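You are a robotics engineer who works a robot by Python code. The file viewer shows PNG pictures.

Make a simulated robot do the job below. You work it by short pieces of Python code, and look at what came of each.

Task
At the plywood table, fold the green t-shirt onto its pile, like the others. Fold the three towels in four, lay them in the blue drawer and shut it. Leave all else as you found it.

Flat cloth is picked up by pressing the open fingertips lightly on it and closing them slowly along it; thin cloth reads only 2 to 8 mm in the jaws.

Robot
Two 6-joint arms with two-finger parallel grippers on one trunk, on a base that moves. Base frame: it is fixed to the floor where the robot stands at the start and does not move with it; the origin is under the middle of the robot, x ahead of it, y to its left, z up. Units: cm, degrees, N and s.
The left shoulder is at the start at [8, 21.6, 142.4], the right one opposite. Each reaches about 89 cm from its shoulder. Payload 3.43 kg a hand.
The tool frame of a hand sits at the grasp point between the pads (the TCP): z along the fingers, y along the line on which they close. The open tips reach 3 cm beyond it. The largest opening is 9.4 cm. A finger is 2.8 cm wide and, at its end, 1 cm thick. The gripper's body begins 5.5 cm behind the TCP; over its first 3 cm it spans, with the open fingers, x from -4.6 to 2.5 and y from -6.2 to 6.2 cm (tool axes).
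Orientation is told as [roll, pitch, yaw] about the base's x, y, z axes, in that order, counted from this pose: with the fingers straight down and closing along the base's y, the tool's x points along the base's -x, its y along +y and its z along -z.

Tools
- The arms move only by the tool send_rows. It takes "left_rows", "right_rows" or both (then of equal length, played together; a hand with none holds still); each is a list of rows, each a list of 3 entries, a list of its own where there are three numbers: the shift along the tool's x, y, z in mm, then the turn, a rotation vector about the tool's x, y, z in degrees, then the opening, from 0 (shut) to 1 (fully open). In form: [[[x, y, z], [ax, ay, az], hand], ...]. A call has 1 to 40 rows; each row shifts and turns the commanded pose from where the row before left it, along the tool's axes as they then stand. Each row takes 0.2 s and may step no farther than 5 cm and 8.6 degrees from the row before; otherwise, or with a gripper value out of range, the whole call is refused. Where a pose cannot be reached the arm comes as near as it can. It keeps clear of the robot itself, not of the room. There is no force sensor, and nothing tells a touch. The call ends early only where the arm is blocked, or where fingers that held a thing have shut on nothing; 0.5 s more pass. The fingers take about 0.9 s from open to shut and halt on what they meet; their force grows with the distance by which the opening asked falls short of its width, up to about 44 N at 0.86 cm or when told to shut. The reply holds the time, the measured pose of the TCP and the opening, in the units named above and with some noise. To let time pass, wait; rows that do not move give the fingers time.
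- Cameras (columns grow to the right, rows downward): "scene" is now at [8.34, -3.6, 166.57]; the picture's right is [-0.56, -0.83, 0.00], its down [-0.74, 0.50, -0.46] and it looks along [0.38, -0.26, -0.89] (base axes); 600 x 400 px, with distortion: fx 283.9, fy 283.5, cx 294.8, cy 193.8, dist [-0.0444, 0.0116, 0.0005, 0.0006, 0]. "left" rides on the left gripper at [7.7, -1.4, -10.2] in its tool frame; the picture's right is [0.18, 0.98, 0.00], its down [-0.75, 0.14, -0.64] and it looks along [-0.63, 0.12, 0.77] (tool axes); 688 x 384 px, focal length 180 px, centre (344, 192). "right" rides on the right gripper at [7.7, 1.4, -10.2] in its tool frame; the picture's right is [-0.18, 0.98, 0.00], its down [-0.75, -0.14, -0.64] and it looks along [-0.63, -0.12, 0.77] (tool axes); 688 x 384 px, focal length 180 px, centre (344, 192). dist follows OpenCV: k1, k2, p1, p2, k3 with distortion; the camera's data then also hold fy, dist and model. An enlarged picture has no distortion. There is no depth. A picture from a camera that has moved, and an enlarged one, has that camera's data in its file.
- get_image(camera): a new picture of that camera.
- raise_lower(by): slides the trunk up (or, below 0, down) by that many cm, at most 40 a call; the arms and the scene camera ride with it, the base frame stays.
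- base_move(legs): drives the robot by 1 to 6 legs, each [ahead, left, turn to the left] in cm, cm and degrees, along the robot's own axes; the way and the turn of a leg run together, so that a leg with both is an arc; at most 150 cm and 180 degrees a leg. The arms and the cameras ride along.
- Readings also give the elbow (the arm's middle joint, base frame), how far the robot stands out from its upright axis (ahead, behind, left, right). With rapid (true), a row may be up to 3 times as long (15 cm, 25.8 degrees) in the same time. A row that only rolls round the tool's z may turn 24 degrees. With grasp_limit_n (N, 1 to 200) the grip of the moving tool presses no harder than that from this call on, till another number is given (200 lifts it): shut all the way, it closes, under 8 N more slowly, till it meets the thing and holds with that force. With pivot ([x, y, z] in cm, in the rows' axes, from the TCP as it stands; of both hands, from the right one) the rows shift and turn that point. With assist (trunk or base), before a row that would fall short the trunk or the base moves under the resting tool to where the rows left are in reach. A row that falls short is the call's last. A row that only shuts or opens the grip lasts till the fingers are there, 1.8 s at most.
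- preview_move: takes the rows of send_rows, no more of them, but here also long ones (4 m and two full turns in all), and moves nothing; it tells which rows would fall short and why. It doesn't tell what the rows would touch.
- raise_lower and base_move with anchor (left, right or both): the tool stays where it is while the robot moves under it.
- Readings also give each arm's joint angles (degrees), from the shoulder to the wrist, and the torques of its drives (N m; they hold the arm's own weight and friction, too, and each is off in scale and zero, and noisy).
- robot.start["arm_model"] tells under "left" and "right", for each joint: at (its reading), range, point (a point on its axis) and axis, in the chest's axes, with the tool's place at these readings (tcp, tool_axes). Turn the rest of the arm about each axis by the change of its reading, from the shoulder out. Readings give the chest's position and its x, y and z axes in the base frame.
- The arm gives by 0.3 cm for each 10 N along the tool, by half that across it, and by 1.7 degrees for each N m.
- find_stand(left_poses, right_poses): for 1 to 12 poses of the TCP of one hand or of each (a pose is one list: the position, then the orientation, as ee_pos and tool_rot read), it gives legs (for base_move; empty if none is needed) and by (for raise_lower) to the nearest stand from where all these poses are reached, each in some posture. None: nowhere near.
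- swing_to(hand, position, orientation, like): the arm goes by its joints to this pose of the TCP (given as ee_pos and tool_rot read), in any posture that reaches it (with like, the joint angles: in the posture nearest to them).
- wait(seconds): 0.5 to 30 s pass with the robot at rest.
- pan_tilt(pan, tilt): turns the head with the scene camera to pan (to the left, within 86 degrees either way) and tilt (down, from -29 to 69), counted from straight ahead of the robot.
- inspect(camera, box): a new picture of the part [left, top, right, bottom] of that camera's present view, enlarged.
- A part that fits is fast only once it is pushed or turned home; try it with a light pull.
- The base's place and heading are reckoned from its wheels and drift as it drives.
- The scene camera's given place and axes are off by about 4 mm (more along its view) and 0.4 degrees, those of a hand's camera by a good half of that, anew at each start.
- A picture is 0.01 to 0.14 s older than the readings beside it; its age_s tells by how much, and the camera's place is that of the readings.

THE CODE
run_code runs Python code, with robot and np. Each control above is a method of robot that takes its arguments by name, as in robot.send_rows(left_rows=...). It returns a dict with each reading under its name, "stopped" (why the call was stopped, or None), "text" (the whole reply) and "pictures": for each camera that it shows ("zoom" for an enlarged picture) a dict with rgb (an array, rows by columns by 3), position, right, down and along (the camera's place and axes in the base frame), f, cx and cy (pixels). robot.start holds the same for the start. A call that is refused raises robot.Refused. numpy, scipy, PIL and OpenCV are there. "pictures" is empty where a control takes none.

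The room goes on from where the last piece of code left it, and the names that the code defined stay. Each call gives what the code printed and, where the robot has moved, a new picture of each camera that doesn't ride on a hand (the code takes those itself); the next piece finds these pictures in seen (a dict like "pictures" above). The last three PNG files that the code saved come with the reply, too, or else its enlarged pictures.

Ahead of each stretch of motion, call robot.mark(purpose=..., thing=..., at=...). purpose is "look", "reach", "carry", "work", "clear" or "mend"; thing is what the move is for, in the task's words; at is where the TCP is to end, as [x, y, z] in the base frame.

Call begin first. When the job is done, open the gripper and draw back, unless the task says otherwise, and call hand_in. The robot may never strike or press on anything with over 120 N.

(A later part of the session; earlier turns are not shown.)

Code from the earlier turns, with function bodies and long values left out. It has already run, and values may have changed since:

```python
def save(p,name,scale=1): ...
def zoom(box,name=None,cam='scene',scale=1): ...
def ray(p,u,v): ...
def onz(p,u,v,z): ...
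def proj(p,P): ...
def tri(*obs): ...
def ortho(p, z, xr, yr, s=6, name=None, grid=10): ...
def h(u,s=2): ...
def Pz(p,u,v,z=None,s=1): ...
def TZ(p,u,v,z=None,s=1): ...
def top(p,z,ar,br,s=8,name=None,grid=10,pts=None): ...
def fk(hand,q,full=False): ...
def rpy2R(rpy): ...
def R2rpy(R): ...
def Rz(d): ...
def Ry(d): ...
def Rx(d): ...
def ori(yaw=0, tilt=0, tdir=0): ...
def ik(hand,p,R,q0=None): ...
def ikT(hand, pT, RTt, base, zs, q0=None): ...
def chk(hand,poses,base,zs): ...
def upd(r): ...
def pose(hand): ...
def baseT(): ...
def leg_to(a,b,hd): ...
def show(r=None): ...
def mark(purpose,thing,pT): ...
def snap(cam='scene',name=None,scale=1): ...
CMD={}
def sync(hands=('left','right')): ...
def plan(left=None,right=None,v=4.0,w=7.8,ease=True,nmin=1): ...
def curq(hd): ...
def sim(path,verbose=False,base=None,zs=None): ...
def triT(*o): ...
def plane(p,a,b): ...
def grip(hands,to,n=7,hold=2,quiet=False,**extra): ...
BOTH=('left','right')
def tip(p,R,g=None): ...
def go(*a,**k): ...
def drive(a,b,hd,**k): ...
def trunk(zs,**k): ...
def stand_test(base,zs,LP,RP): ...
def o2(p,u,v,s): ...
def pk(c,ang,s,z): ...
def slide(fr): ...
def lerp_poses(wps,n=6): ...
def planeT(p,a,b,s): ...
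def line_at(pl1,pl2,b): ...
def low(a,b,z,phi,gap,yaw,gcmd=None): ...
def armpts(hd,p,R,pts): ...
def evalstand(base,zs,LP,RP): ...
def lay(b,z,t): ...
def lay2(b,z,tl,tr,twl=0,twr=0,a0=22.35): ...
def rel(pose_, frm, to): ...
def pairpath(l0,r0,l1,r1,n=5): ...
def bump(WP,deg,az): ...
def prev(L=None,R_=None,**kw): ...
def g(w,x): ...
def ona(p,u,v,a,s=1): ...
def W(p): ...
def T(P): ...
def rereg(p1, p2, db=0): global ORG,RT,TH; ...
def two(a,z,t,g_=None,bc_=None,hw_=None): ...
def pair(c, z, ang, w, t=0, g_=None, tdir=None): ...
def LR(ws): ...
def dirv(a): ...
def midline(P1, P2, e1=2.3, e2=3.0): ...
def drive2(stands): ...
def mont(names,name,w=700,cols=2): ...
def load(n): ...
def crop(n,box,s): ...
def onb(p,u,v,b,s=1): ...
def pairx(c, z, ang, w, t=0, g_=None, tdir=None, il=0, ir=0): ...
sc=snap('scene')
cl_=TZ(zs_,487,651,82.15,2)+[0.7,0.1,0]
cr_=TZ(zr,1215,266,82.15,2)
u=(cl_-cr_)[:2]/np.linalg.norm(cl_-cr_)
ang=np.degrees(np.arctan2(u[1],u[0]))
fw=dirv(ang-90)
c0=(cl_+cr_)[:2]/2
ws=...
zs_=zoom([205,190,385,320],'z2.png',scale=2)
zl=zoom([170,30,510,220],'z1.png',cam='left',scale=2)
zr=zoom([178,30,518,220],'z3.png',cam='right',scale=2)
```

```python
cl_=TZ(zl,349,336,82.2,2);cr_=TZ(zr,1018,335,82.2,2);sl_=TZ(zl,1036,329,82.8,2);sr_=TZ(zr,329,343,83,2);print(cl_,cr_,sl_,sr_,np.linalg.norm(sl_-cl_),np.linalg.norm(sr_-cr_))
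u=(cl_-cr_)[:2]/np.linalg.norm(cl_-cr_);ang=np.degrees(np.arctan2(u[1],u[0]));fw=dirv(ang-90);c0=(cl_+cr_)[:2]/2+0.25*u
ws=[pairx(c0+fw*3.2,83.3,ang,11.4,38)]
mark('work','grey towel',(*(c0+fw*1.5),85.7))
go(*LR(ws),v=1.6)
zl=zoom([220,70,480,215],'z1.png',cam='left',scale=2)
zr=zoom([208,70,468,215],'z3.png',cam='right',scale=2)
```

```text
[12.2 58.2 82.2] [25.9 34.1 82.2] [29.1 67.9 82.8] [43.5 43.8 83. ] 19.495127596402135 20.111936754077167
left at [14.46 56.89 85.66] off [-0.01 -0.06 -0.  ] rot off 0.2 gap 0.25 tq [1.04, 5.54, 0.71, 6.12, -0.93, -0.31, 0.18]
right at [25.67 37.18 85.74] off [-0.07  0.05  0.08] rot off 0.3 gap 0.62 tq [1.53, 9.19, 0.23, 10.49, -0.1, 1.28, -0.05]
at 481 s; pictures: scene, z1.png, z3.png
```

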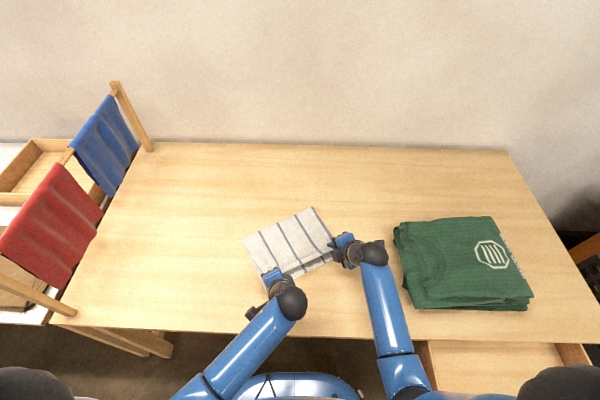

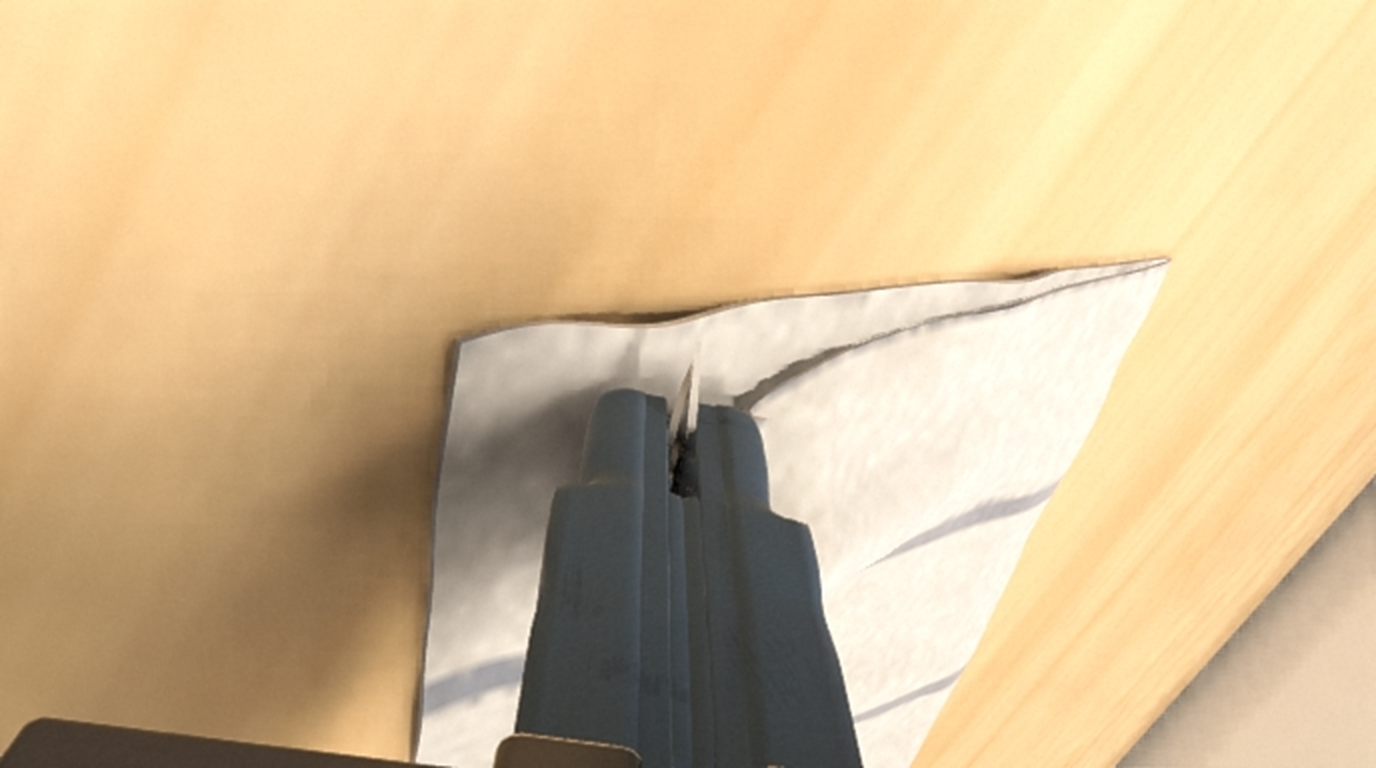

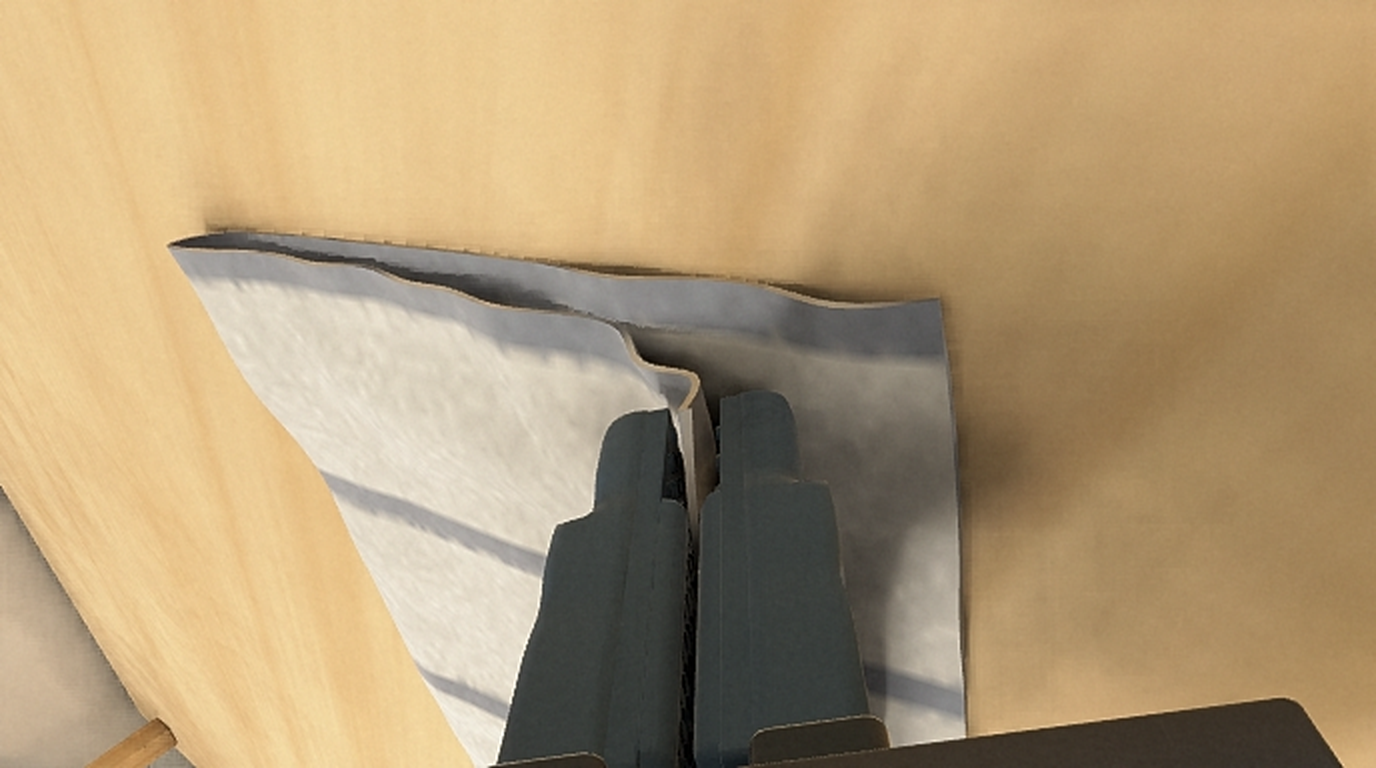

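```python
mark('clear','grey towel',(*(c0+fw*-4),91))
ws=[pairx(c0+fw*2.9,83.9,ang,11.4,38,2.6)]
go(*LR(ws),nmin=4)
ws=[pairx(c0+fw*0.5,84.8,ang,11.6,36,3.2),pairx(c0+fw*-1.5,88,ang,12,25,4.5)]
go(*LR(ws),v=2.2)
zl=zoom([220,50,560,240],'z1.png',cam='left',scale=2)
zr=zoom([128,50,468,240],'z3.png',cam='right',scale=2)
zs_=zoom([220,190,380,310],'z2.png',scale=2)
```

```text
left at [14.14 56.83 86.26] off [-0.06  0.03 -0.  ] rot off 0.2 gap 2.6 tq [0.56, 7.72, 0.67, 6.91, -0.75, 0.1, 0.05]
right at [25.4  36.97 86.33] off [-0.07 -0.    0.07] rot off 0.2 gap 2.65 tq [0.23, 8.23, 0.23, 10.3, 0.23, 0.91, -0.07]
left at [10.55 55.44 90.72] off [-0.04  0.01  0.  ] rot off 0.2 gap 4.45 tq [0.86, 6.7, 0.71, 6.68, -0.51, 0.2, 0.12]
right at [22.44 34.58 90.77] off [-0.01  0.01  0.05] rot off 0.3 gap 4.55 tq [0.67, 8.21, 0.26, 10.07, 0.21, 0.82, -0.12]
at 485 s; pictures: scene, z1.png, z3.png, z2.png
```

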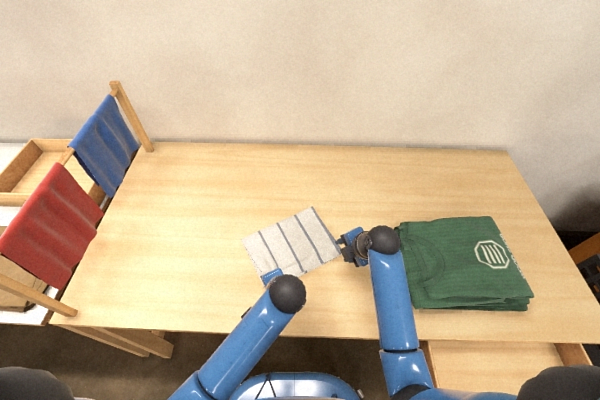

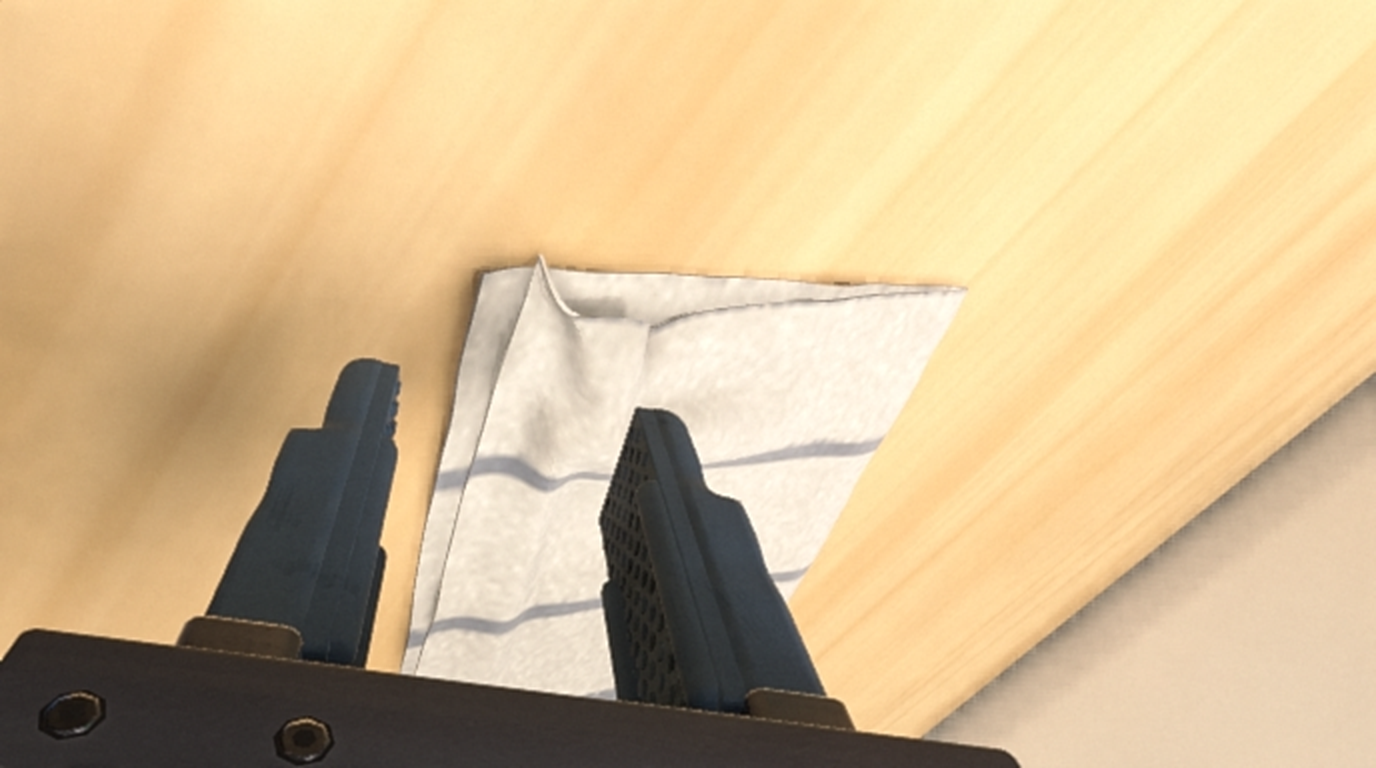

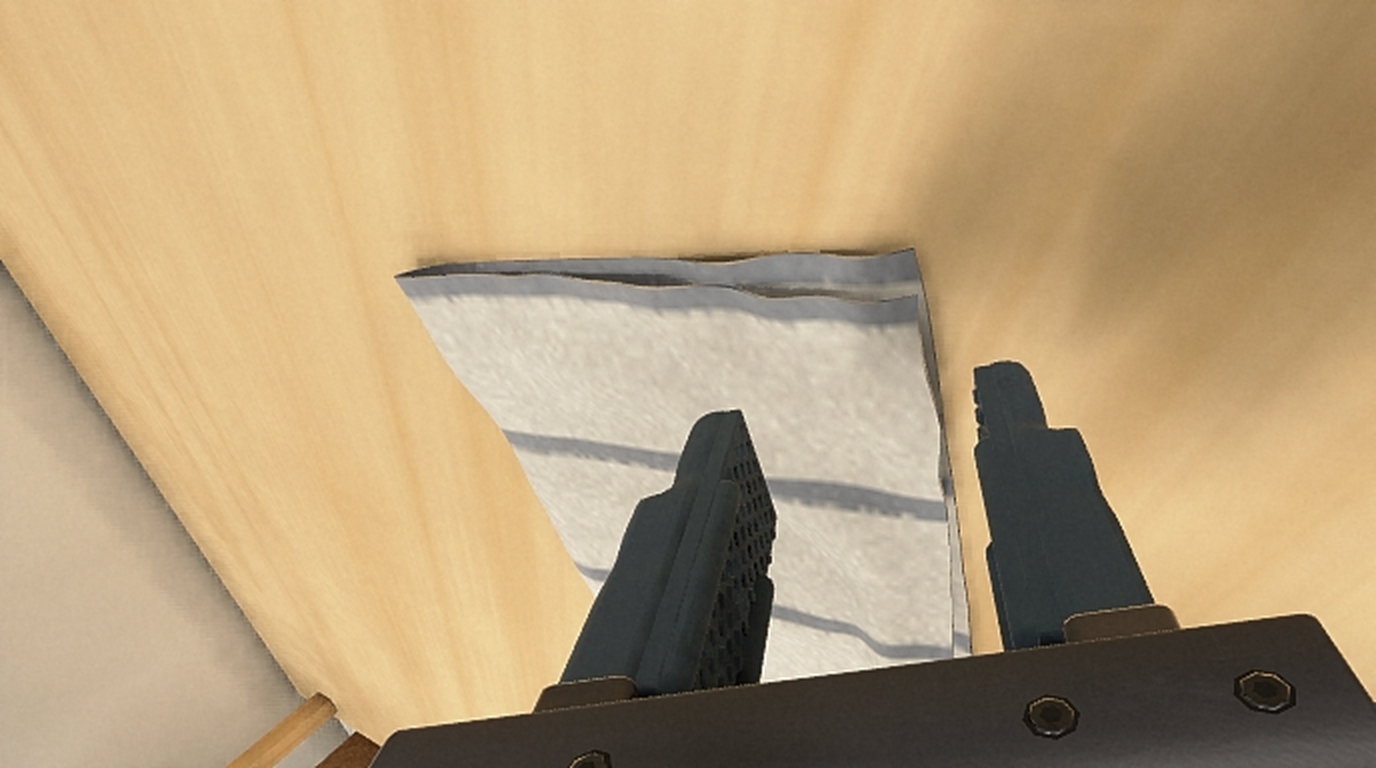

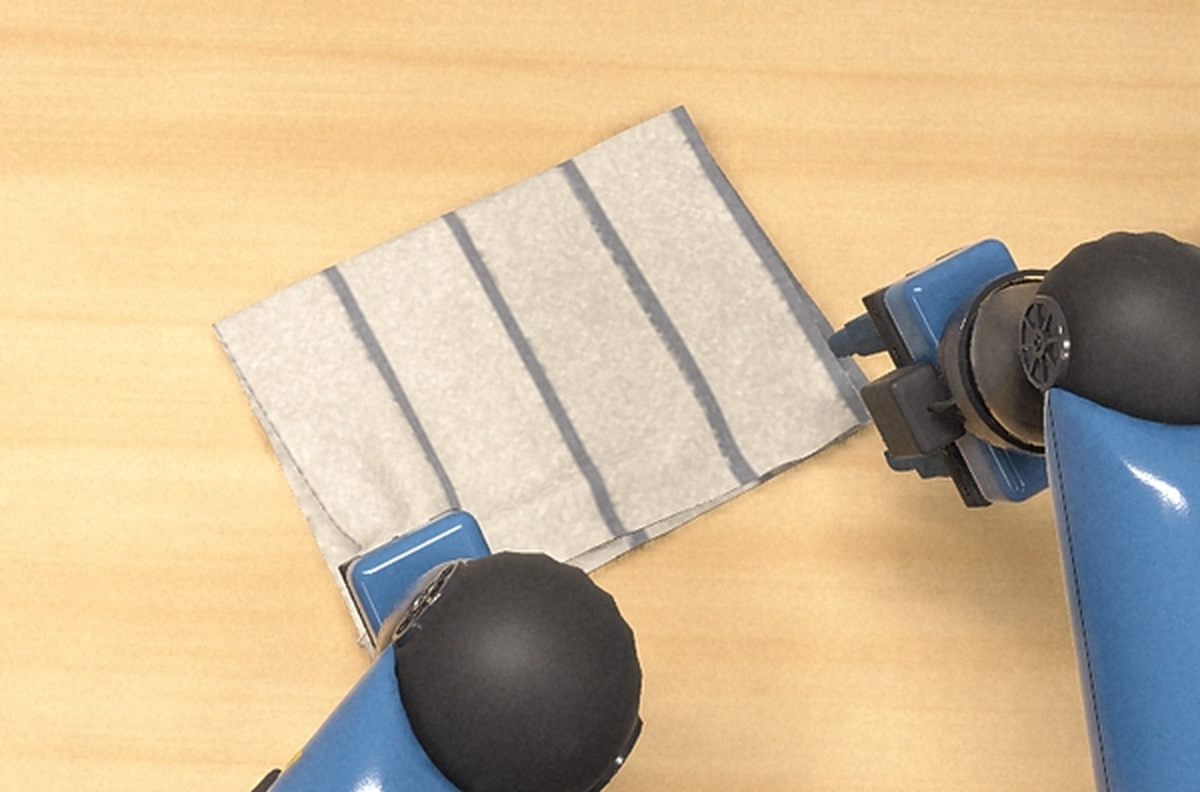

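```python
cl_=TZ(zl,478,270,82.3,2);cr_=TZ(zr,914,248,82.3,2);sl_=TZ(zl,968,288,82.7,2);sr_=TZ(zr,395,276,83,2);print(cl_,cr_,sl_,sr_)
P1=(cl_+cr_)[:2]/2;P2=(sl_+sr_)[:2]/2
c,ang,hw=midline(P1,P2,2.1,2.3);print(P1,P2,c,ang,hw)
hw=7.7
l0=(CMD['left'][0],CMD['left'][1]);r0=(CMD['right'][0],CMD['right'][1])
w1=pairx(c,86,ang,hw,0,il=3,ir=4)
L,R=pairpath(l0,r0,w1[0],w1[1],n=5)
L=[(p+np.array([0,0,1.0*np.sin(np.pi*(i+1)/5)]),Rr,5.2) for i,(p,Rr,_) in enumerate(L)];R=[(p+np.array([0,0,1.0*np.sin(np.pi*(i+1)/5)]),Rr,5.2) for i,(p,Rr,_) in enumerate(R)]
w2=pairx(c,82,ang,hw,0,il=3,ir=4)
r_=evalstand(baseT(),140.3,L+[w2[0]],R+[w2[1]]);print(r_[:2],r_[2][-1])
mark('reach','grey towel',(*c,89))
go(L,R)
zl=zoom([160,40,530,247],'z1.png',cam='left',scale=2)
zr=zoom([160,40,530,247],'z3.png',cam='right',scale=2)
```

```text
[12.2 58.3 82.3] [25.7 33.9 82.3] [28.7 67.9 82.7] [43.2 43.6 83. ]
[18.95 46.1 ] [35.95 55.75] [27.36303438 50.87563422] 29.581283386332228 7.573976928558817
(np.float64(0.0), np.float64(4.1)) [ -17.   40.   40.    2.  -82. -135.  -25.   10.   87.    0.  -93.   -4.]
left at [34.1  54.72 89.04] off [-0.1  -0.04  0.04] rot off 0.2 gap 5.15 tq [0.66, 20.25, 0.55, 6.8, 0.05, -0.02, 0.19]
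right at [20.54 46.96 89.05] off [ 0.06 -0.01  0.06] rot off 0.4 gap 5.15 tq [0.47, 12.29, 0.28, 9.62, -0.01, 0.23, -0.1]
at 488 s; pictures: scene, z1.png, z3.png
```

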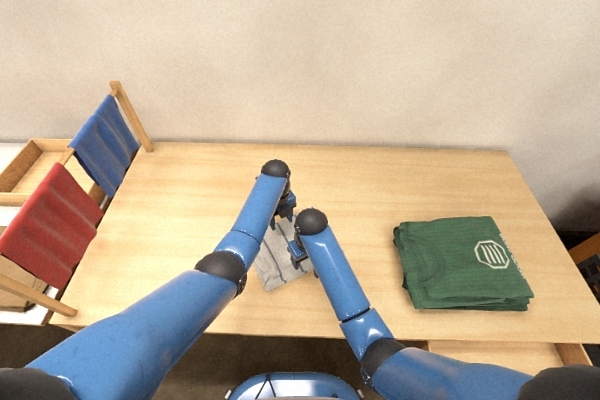

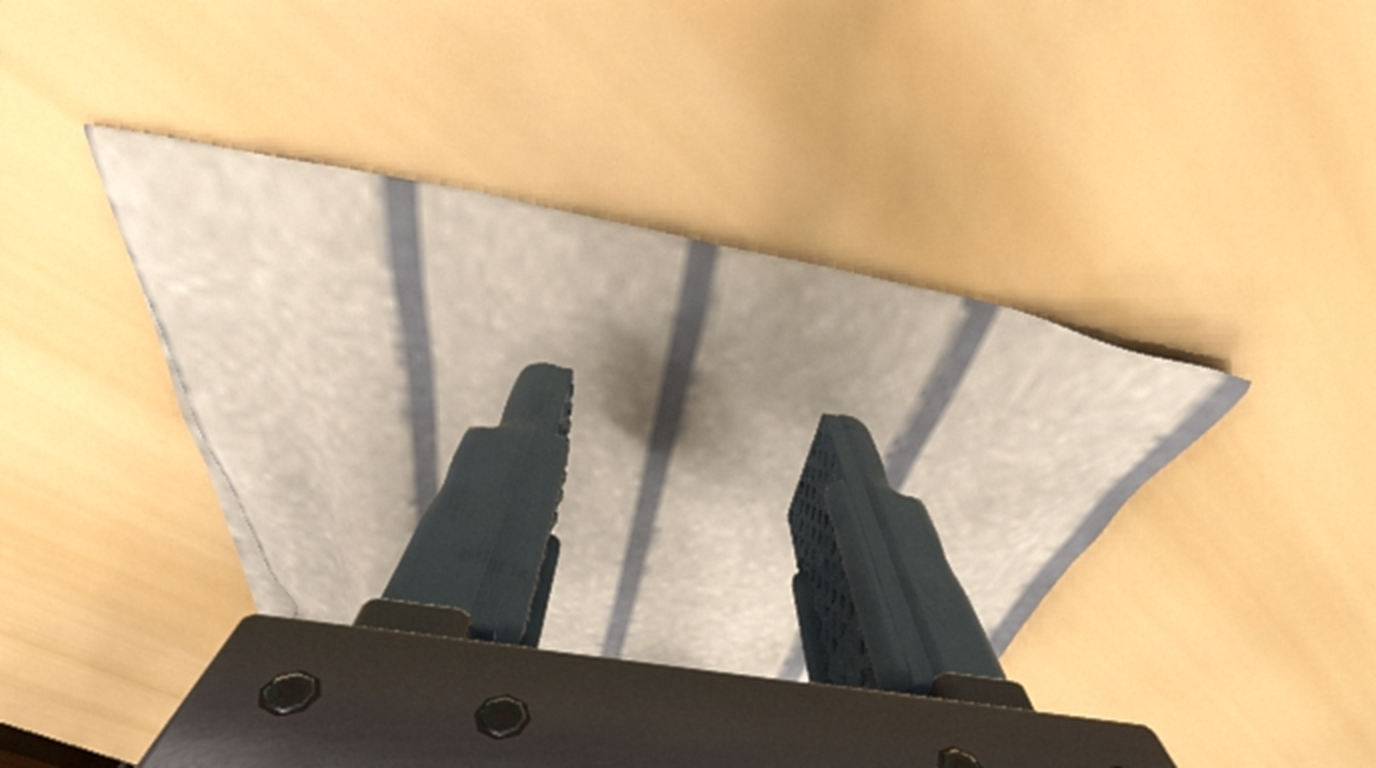

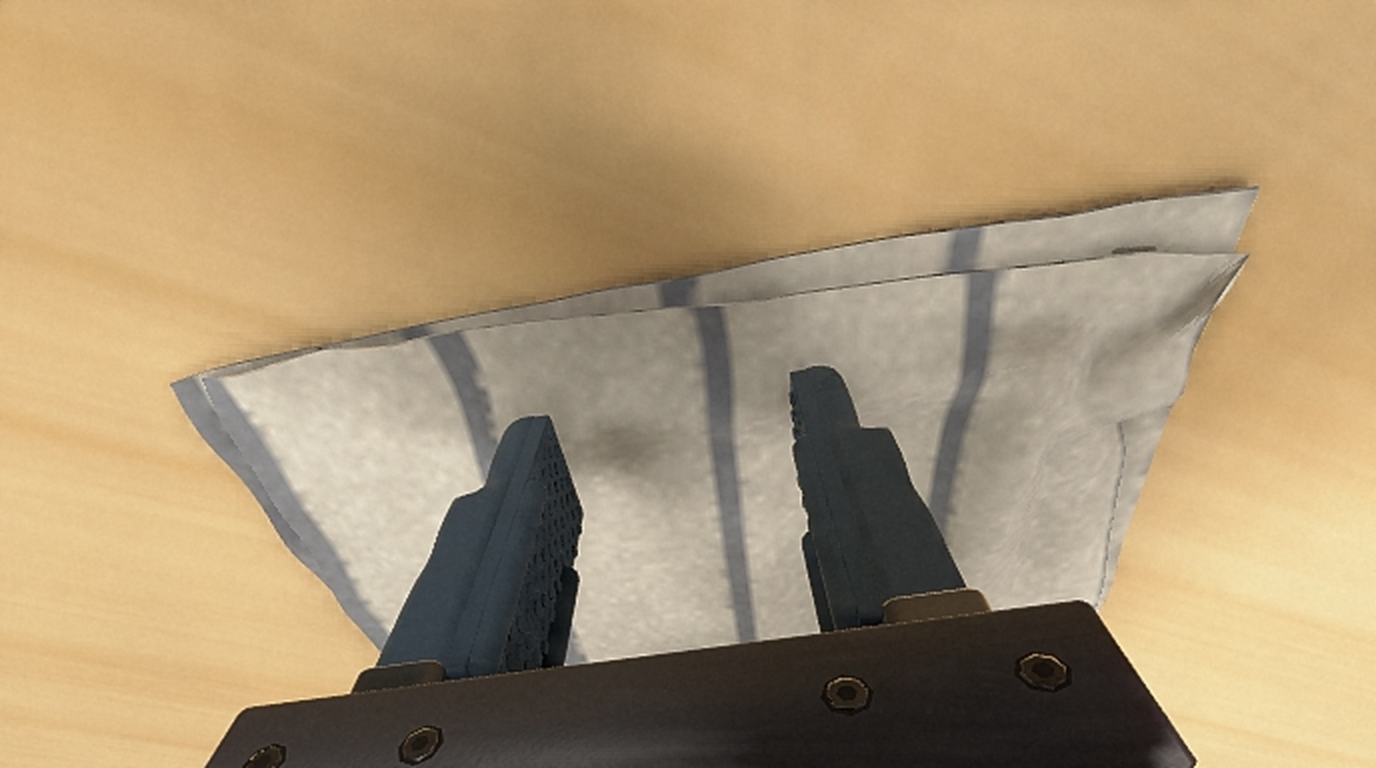

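```python
print(TZ(zl,703,243,82.4,2),TZ(zr,678,280,82.2,2),TZ(zr,708,307,82.4,2))
c=c+0.4*dirv(ang)
ws=[pairx(c,83.2,ang,hw,0,5.2,il=2,ir=2.5),pairx(c,81.98,ang,hw,0,5.2,il=2,ir=2.5)]
mark('reach','grey towel',(*c,85))
go(*LR(ws),v=[2.5,1.0])
grip(BOTH,0,n=10,hold=2)
zl=zoom([240,80,450,198],'z1.png',cam='left',scale=2)
zr=zoom([240,80,450,198],'z3.png',cam='right',scale=2)
```

```text
[36.9 56.5 82.4] [18.5 46.2 82.2] [18.8 47.1 82.4]
left at [34.4  54.83 85.22] off [-0.1  -0.1   0.24] rot off 0.2 gap 5.15 tq [0.74, 18.47, 0.67, 5.2, -0.03, -0.23, 0.14]
right at [20.95 47.26 85.32] off [0.05 0.05 0.34] rot off 0.1 gap 5.15 tq [-0.25, 11.13, 0.27, 6.53, 0.12, 0.14, -0.04]
{'left': (0.35, array([-0.06, -0.11,  0.25])), 'right': (0.95, array([0.06, 0.05, 0.34]))} t 493.8
at 494 s; pictures: scene, z1.png, z3.png
```

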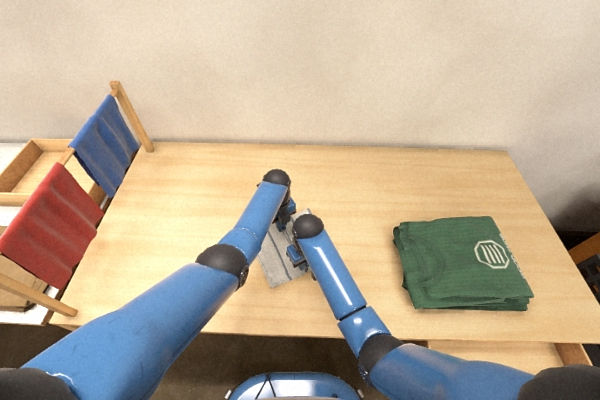

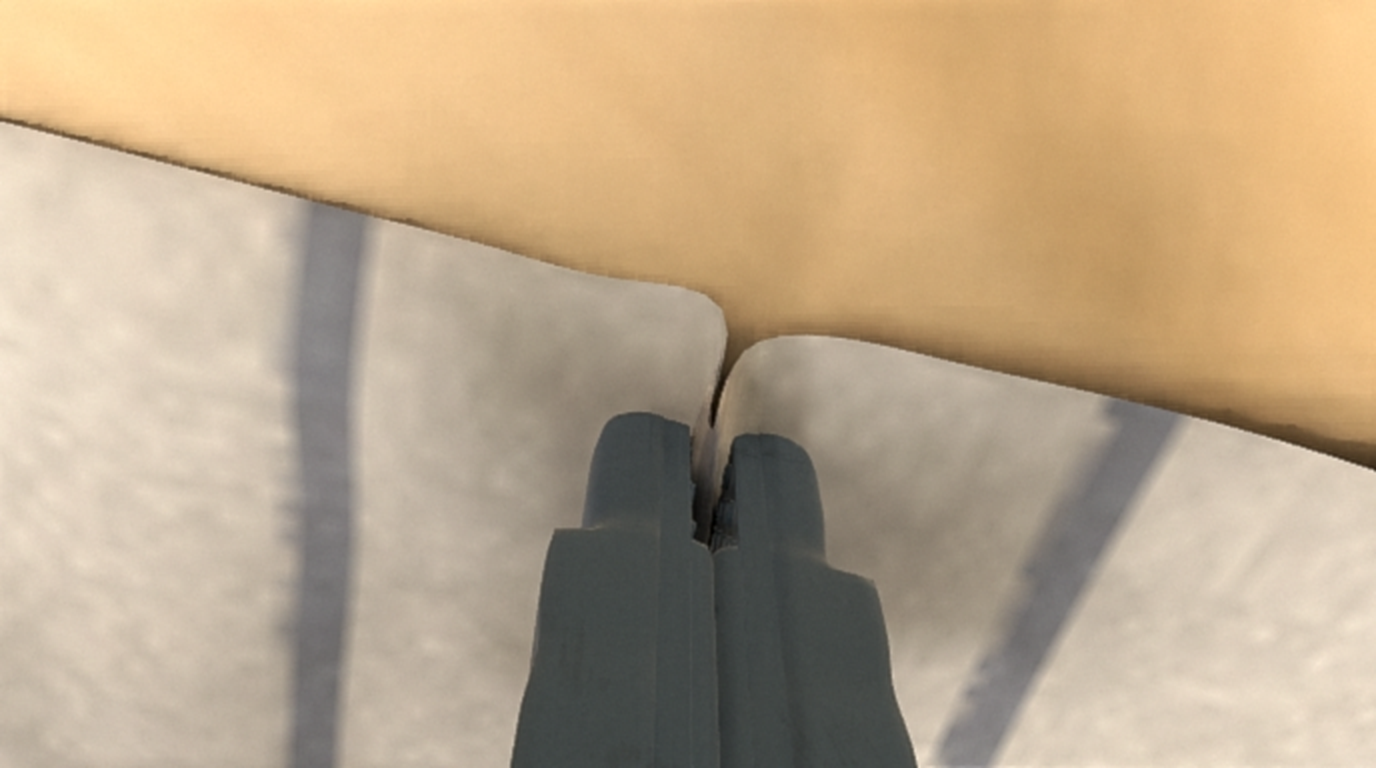

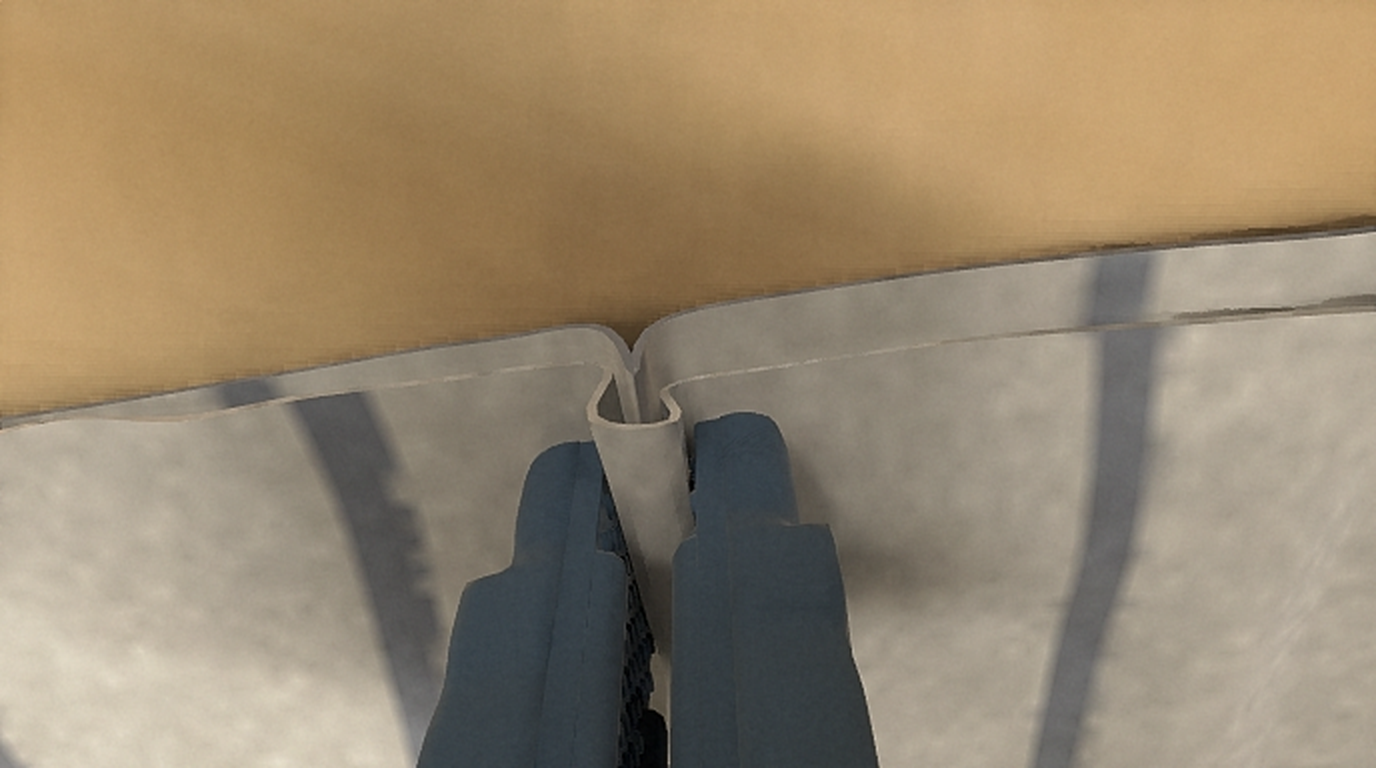

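```python
mark('mend','grey towel',CMD['right'][0])
grip(['right'],5.0,n=5,hold=1)
pr0=np.r_[c-hw*dirv(ang)]; Rr=CMD['right'][1]; sh=0.55*dirv(ang+90)
go(None,[tip((*(pr0+sh*0.5),82.9),Rr,5.0),tip((*(pr0+sh),82.7),Rr,5.0),tip((*(pr0+sh),82.0),Rr,5.0)],v=0.8)
z0=zoom([240,80,450,198],'z1.png',cam='right',scale=2)
grip(['right'],0,n=9,hold=2)
zr=zoom([240,80,450,198],'z3.png',cam='right',scale=2)
```

```text
{'right': (4.95, array([0.1 , 0.07, 0.33]))} t 495.8
right at [20.65 47.68 85.31] off [ 0.03 -0.01  0.31] rot off 0.1 gap 5.0 tq [-0.66, 10.59, 0.24, 5.84, 0.07, 0.35, 0.02]
{'right': (0.38, array([0.04, 0.03, 0.32]))} t 501.1
at 501 s; pictures: scene, z1.png, z3.png
```

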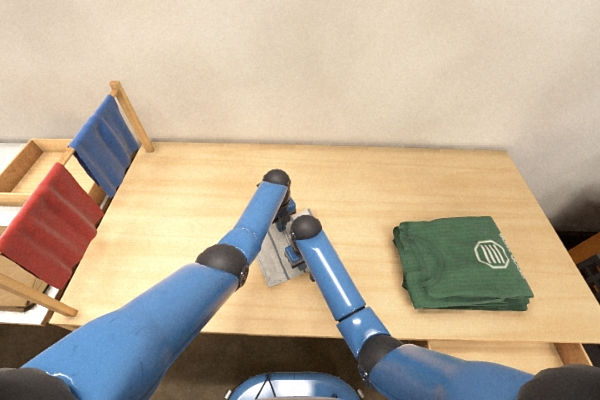

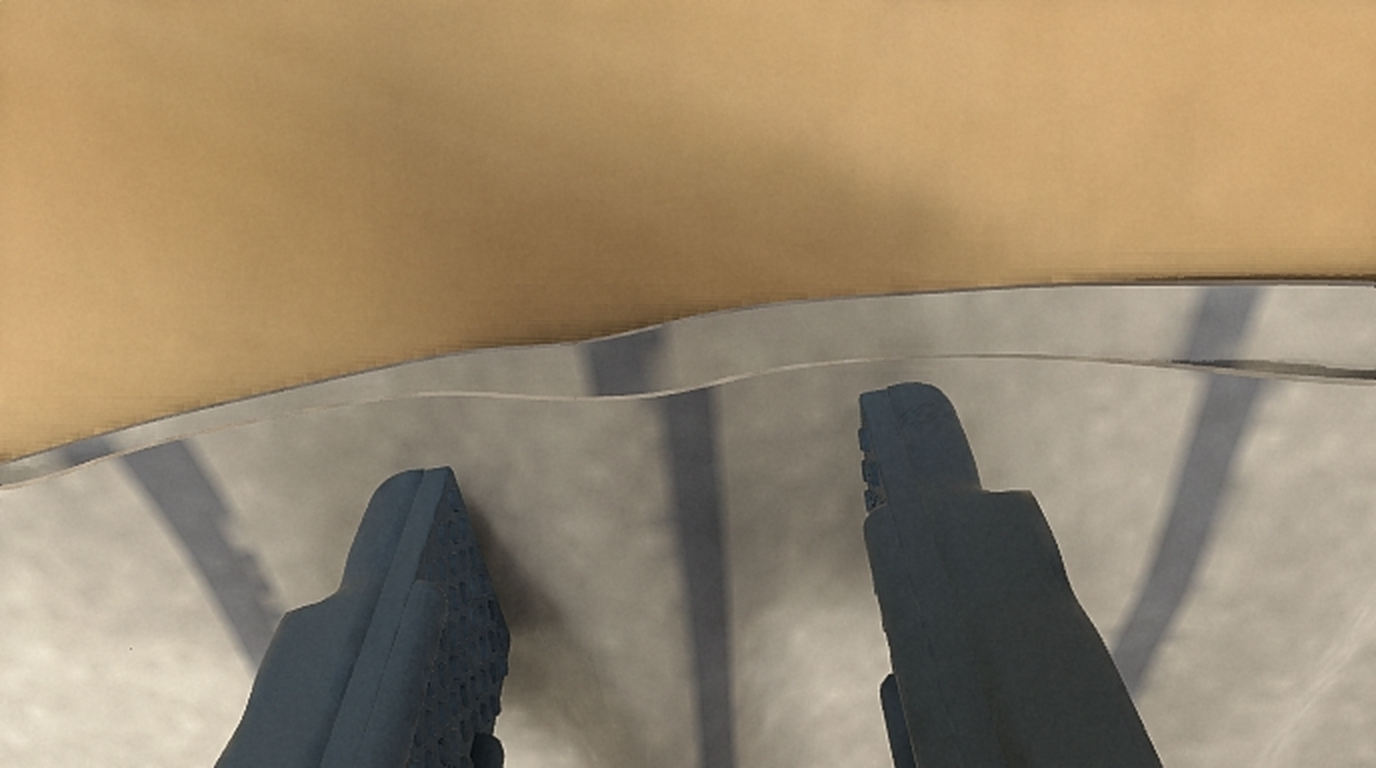

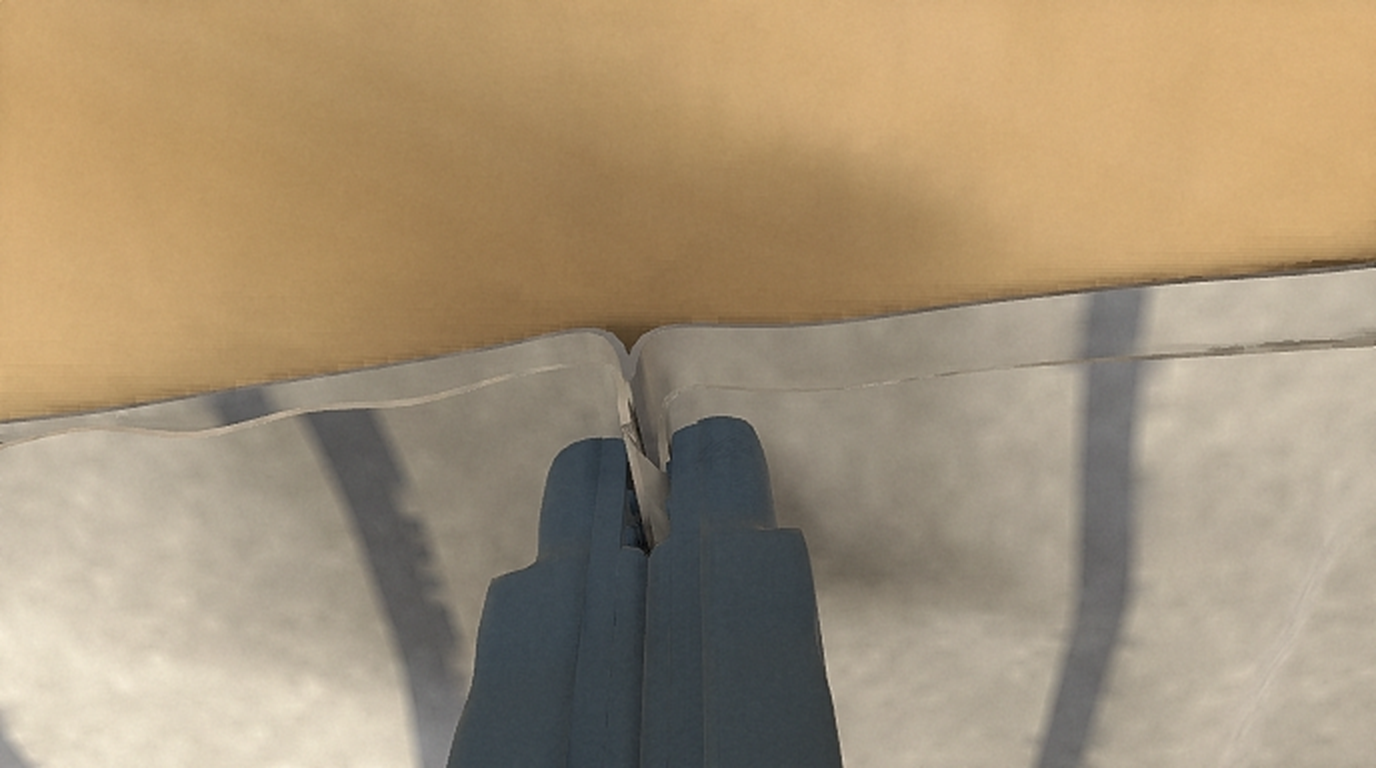

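```python
tl=CMD['left'][0]+3*CMD['left'][1][:,2];tr=CMD['right'][0]+3*CMD['right'][1][:,2]
c=(tl+tr)[:2]/2;d=(tl-tr)[:2];ang=np.degrees(np.arctan2(d[1],d[0]));hw=np.linalg.norm(d)/2;print(c,ang,hw)
ws=[pairx(c,88,ang,hw,1,tdir=0,il=2,ir=2.5)]
mark('carry','grey towel',(*c,91))
go(*LR(ws),v=2)
zl=zoom([220,60,470,200],'z1.png',cam='left',scale=2)
zr=zoom([220,60,470,200],'z3.png',cam='right',scale=2)
```

```text
[27.57514097 51.31225281] 27.535874897444987 7.704909149367045
left at [34.4  54.86 90.99] off [-0.05 -0.07 -0.01] rot off 0.2 gap 0.35 tq [1.08, 20.64, 0.54, 6.6, -0.11, 0.07, 0.12]
right at [20.53 47.68 91.04] off [-0.04 -0.01  0.05] rot off 0.4 gap 0.38 tq [-0.26, 12.49, 0.25, 8.82, -0.11, 0.03, 0.01]
at 503 s; pictures: scene, z1.png, z3.png
```

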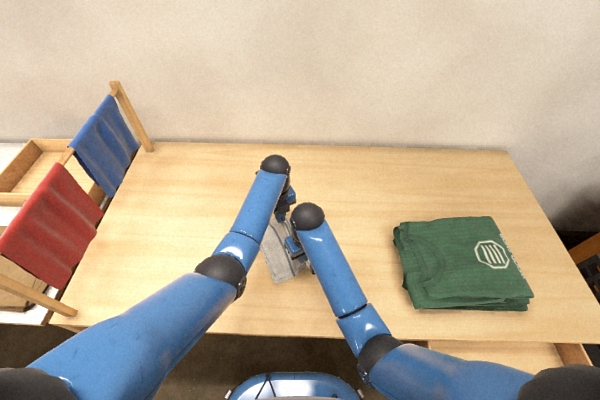

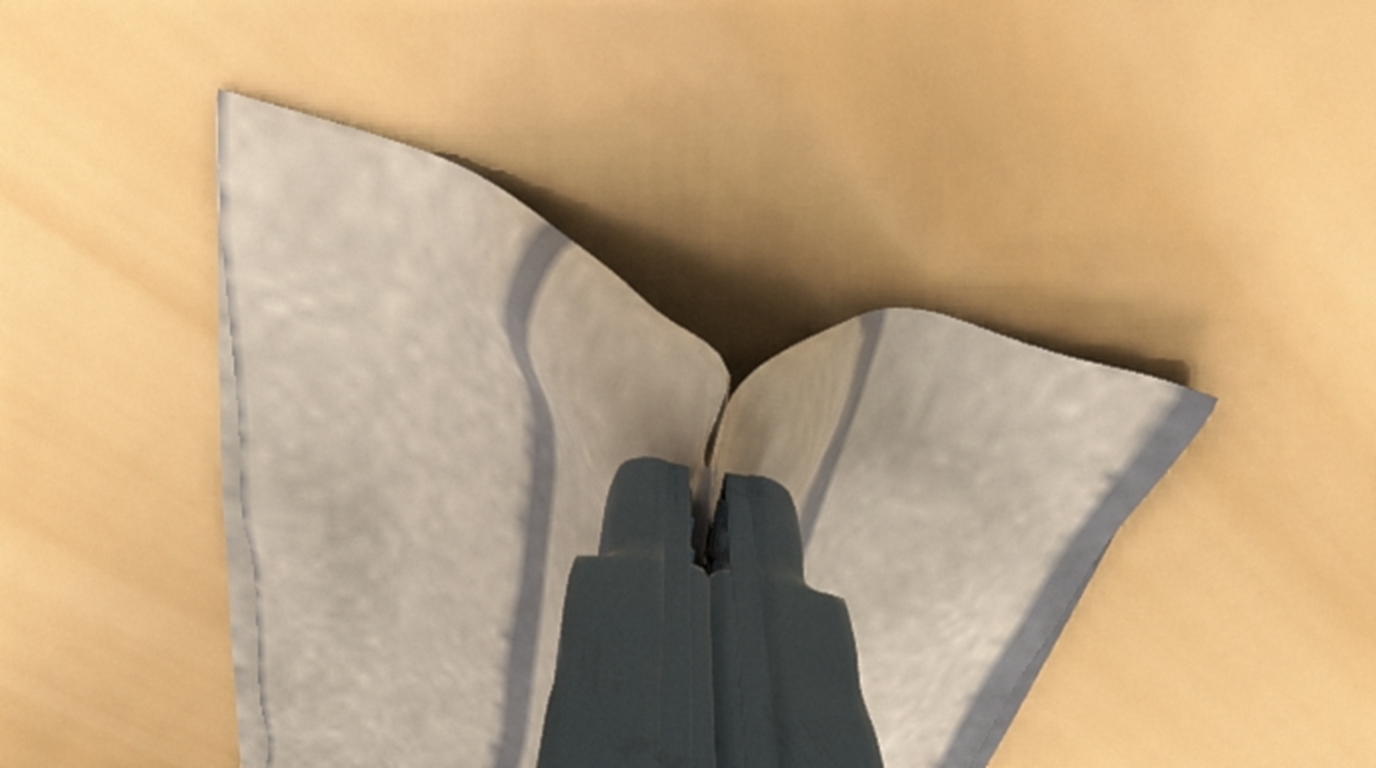

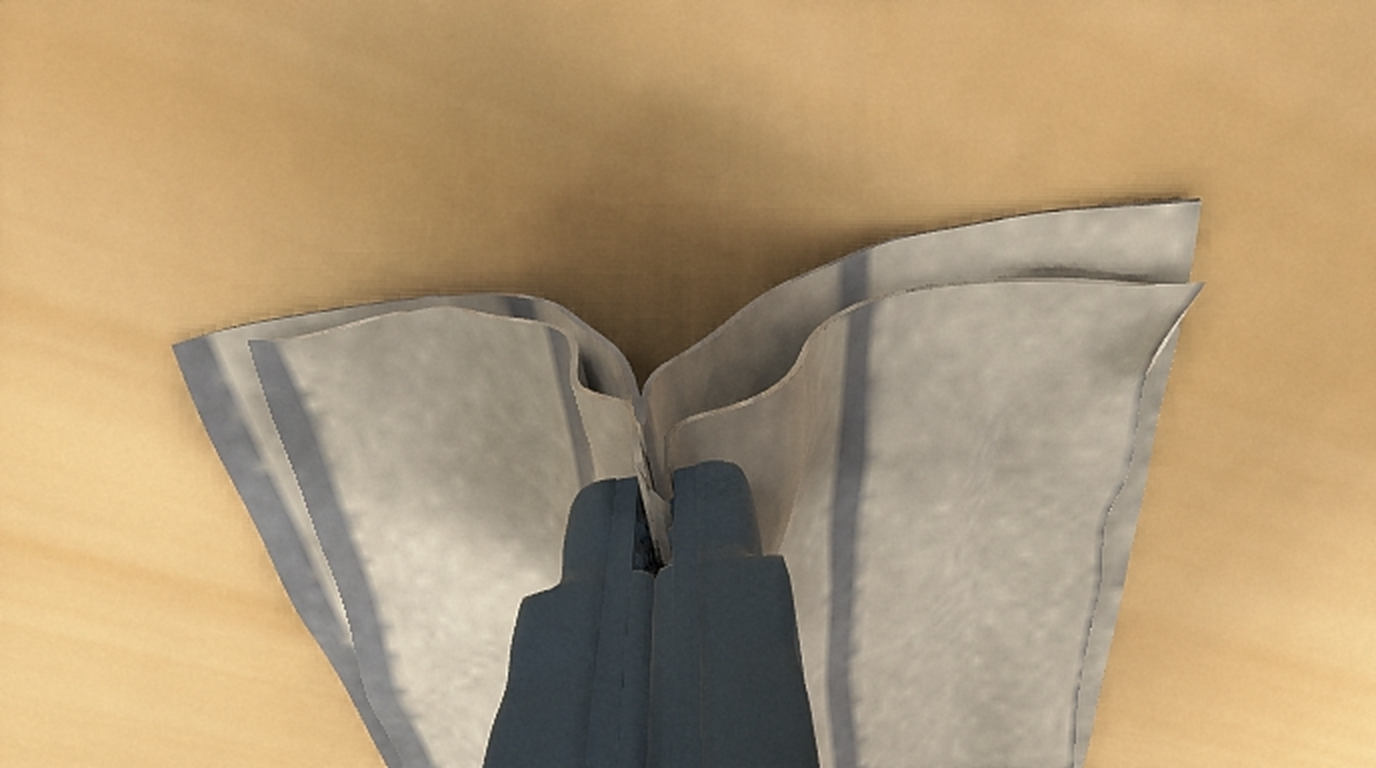

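```python
ws=[pairx(c+(-0.5,0),94.5,ang+4,hw,6,tdir=0,il=2,ir=3),pairx((22,50),96.5,55,hw,13,tdir=0,il=2,ir=2),pairx((16,49.6),96.5,75,hw,16,tdir=0,il=2,ir=2),pairx((12,49.9),96.5,91.1,hw,18,tdir=1,il=2,ir=2)]
print(evalstand(baseT(),140.3,*LR(ws))[:2])
mark('carry','grey towel',(12,50,99))
go(*LR(ws),v=3.0)
zl=zoom([200,60,490,222],'z1.png',cam='left',scale=2)
zr=zoom([200,60,490,222],'z3.png',cam='right',scale=2)
zs_=zoom([235,225,365,312],'z2.png',scale=2)
```

```text
(np.float64(0.0), np.float64(4.0))
left at [10.77 57.69 99.37] off [-0.15  0.    0.02] rot off 0.3 gap 0.35 tq [1.72, 7.01, 0.62, 6.02, -0.28, 0.15, 0.14]
right at [11.18 42.09 99.4 ] off [-0.05  0.    0.05] rot off 0.2 gap 0.35 tq [0.03, 5.68, 0.25, 9.16, -0.32, 0.54, -0.17]
at 508 s; pictures: scene, z1.png, z3.png, z2.png
```

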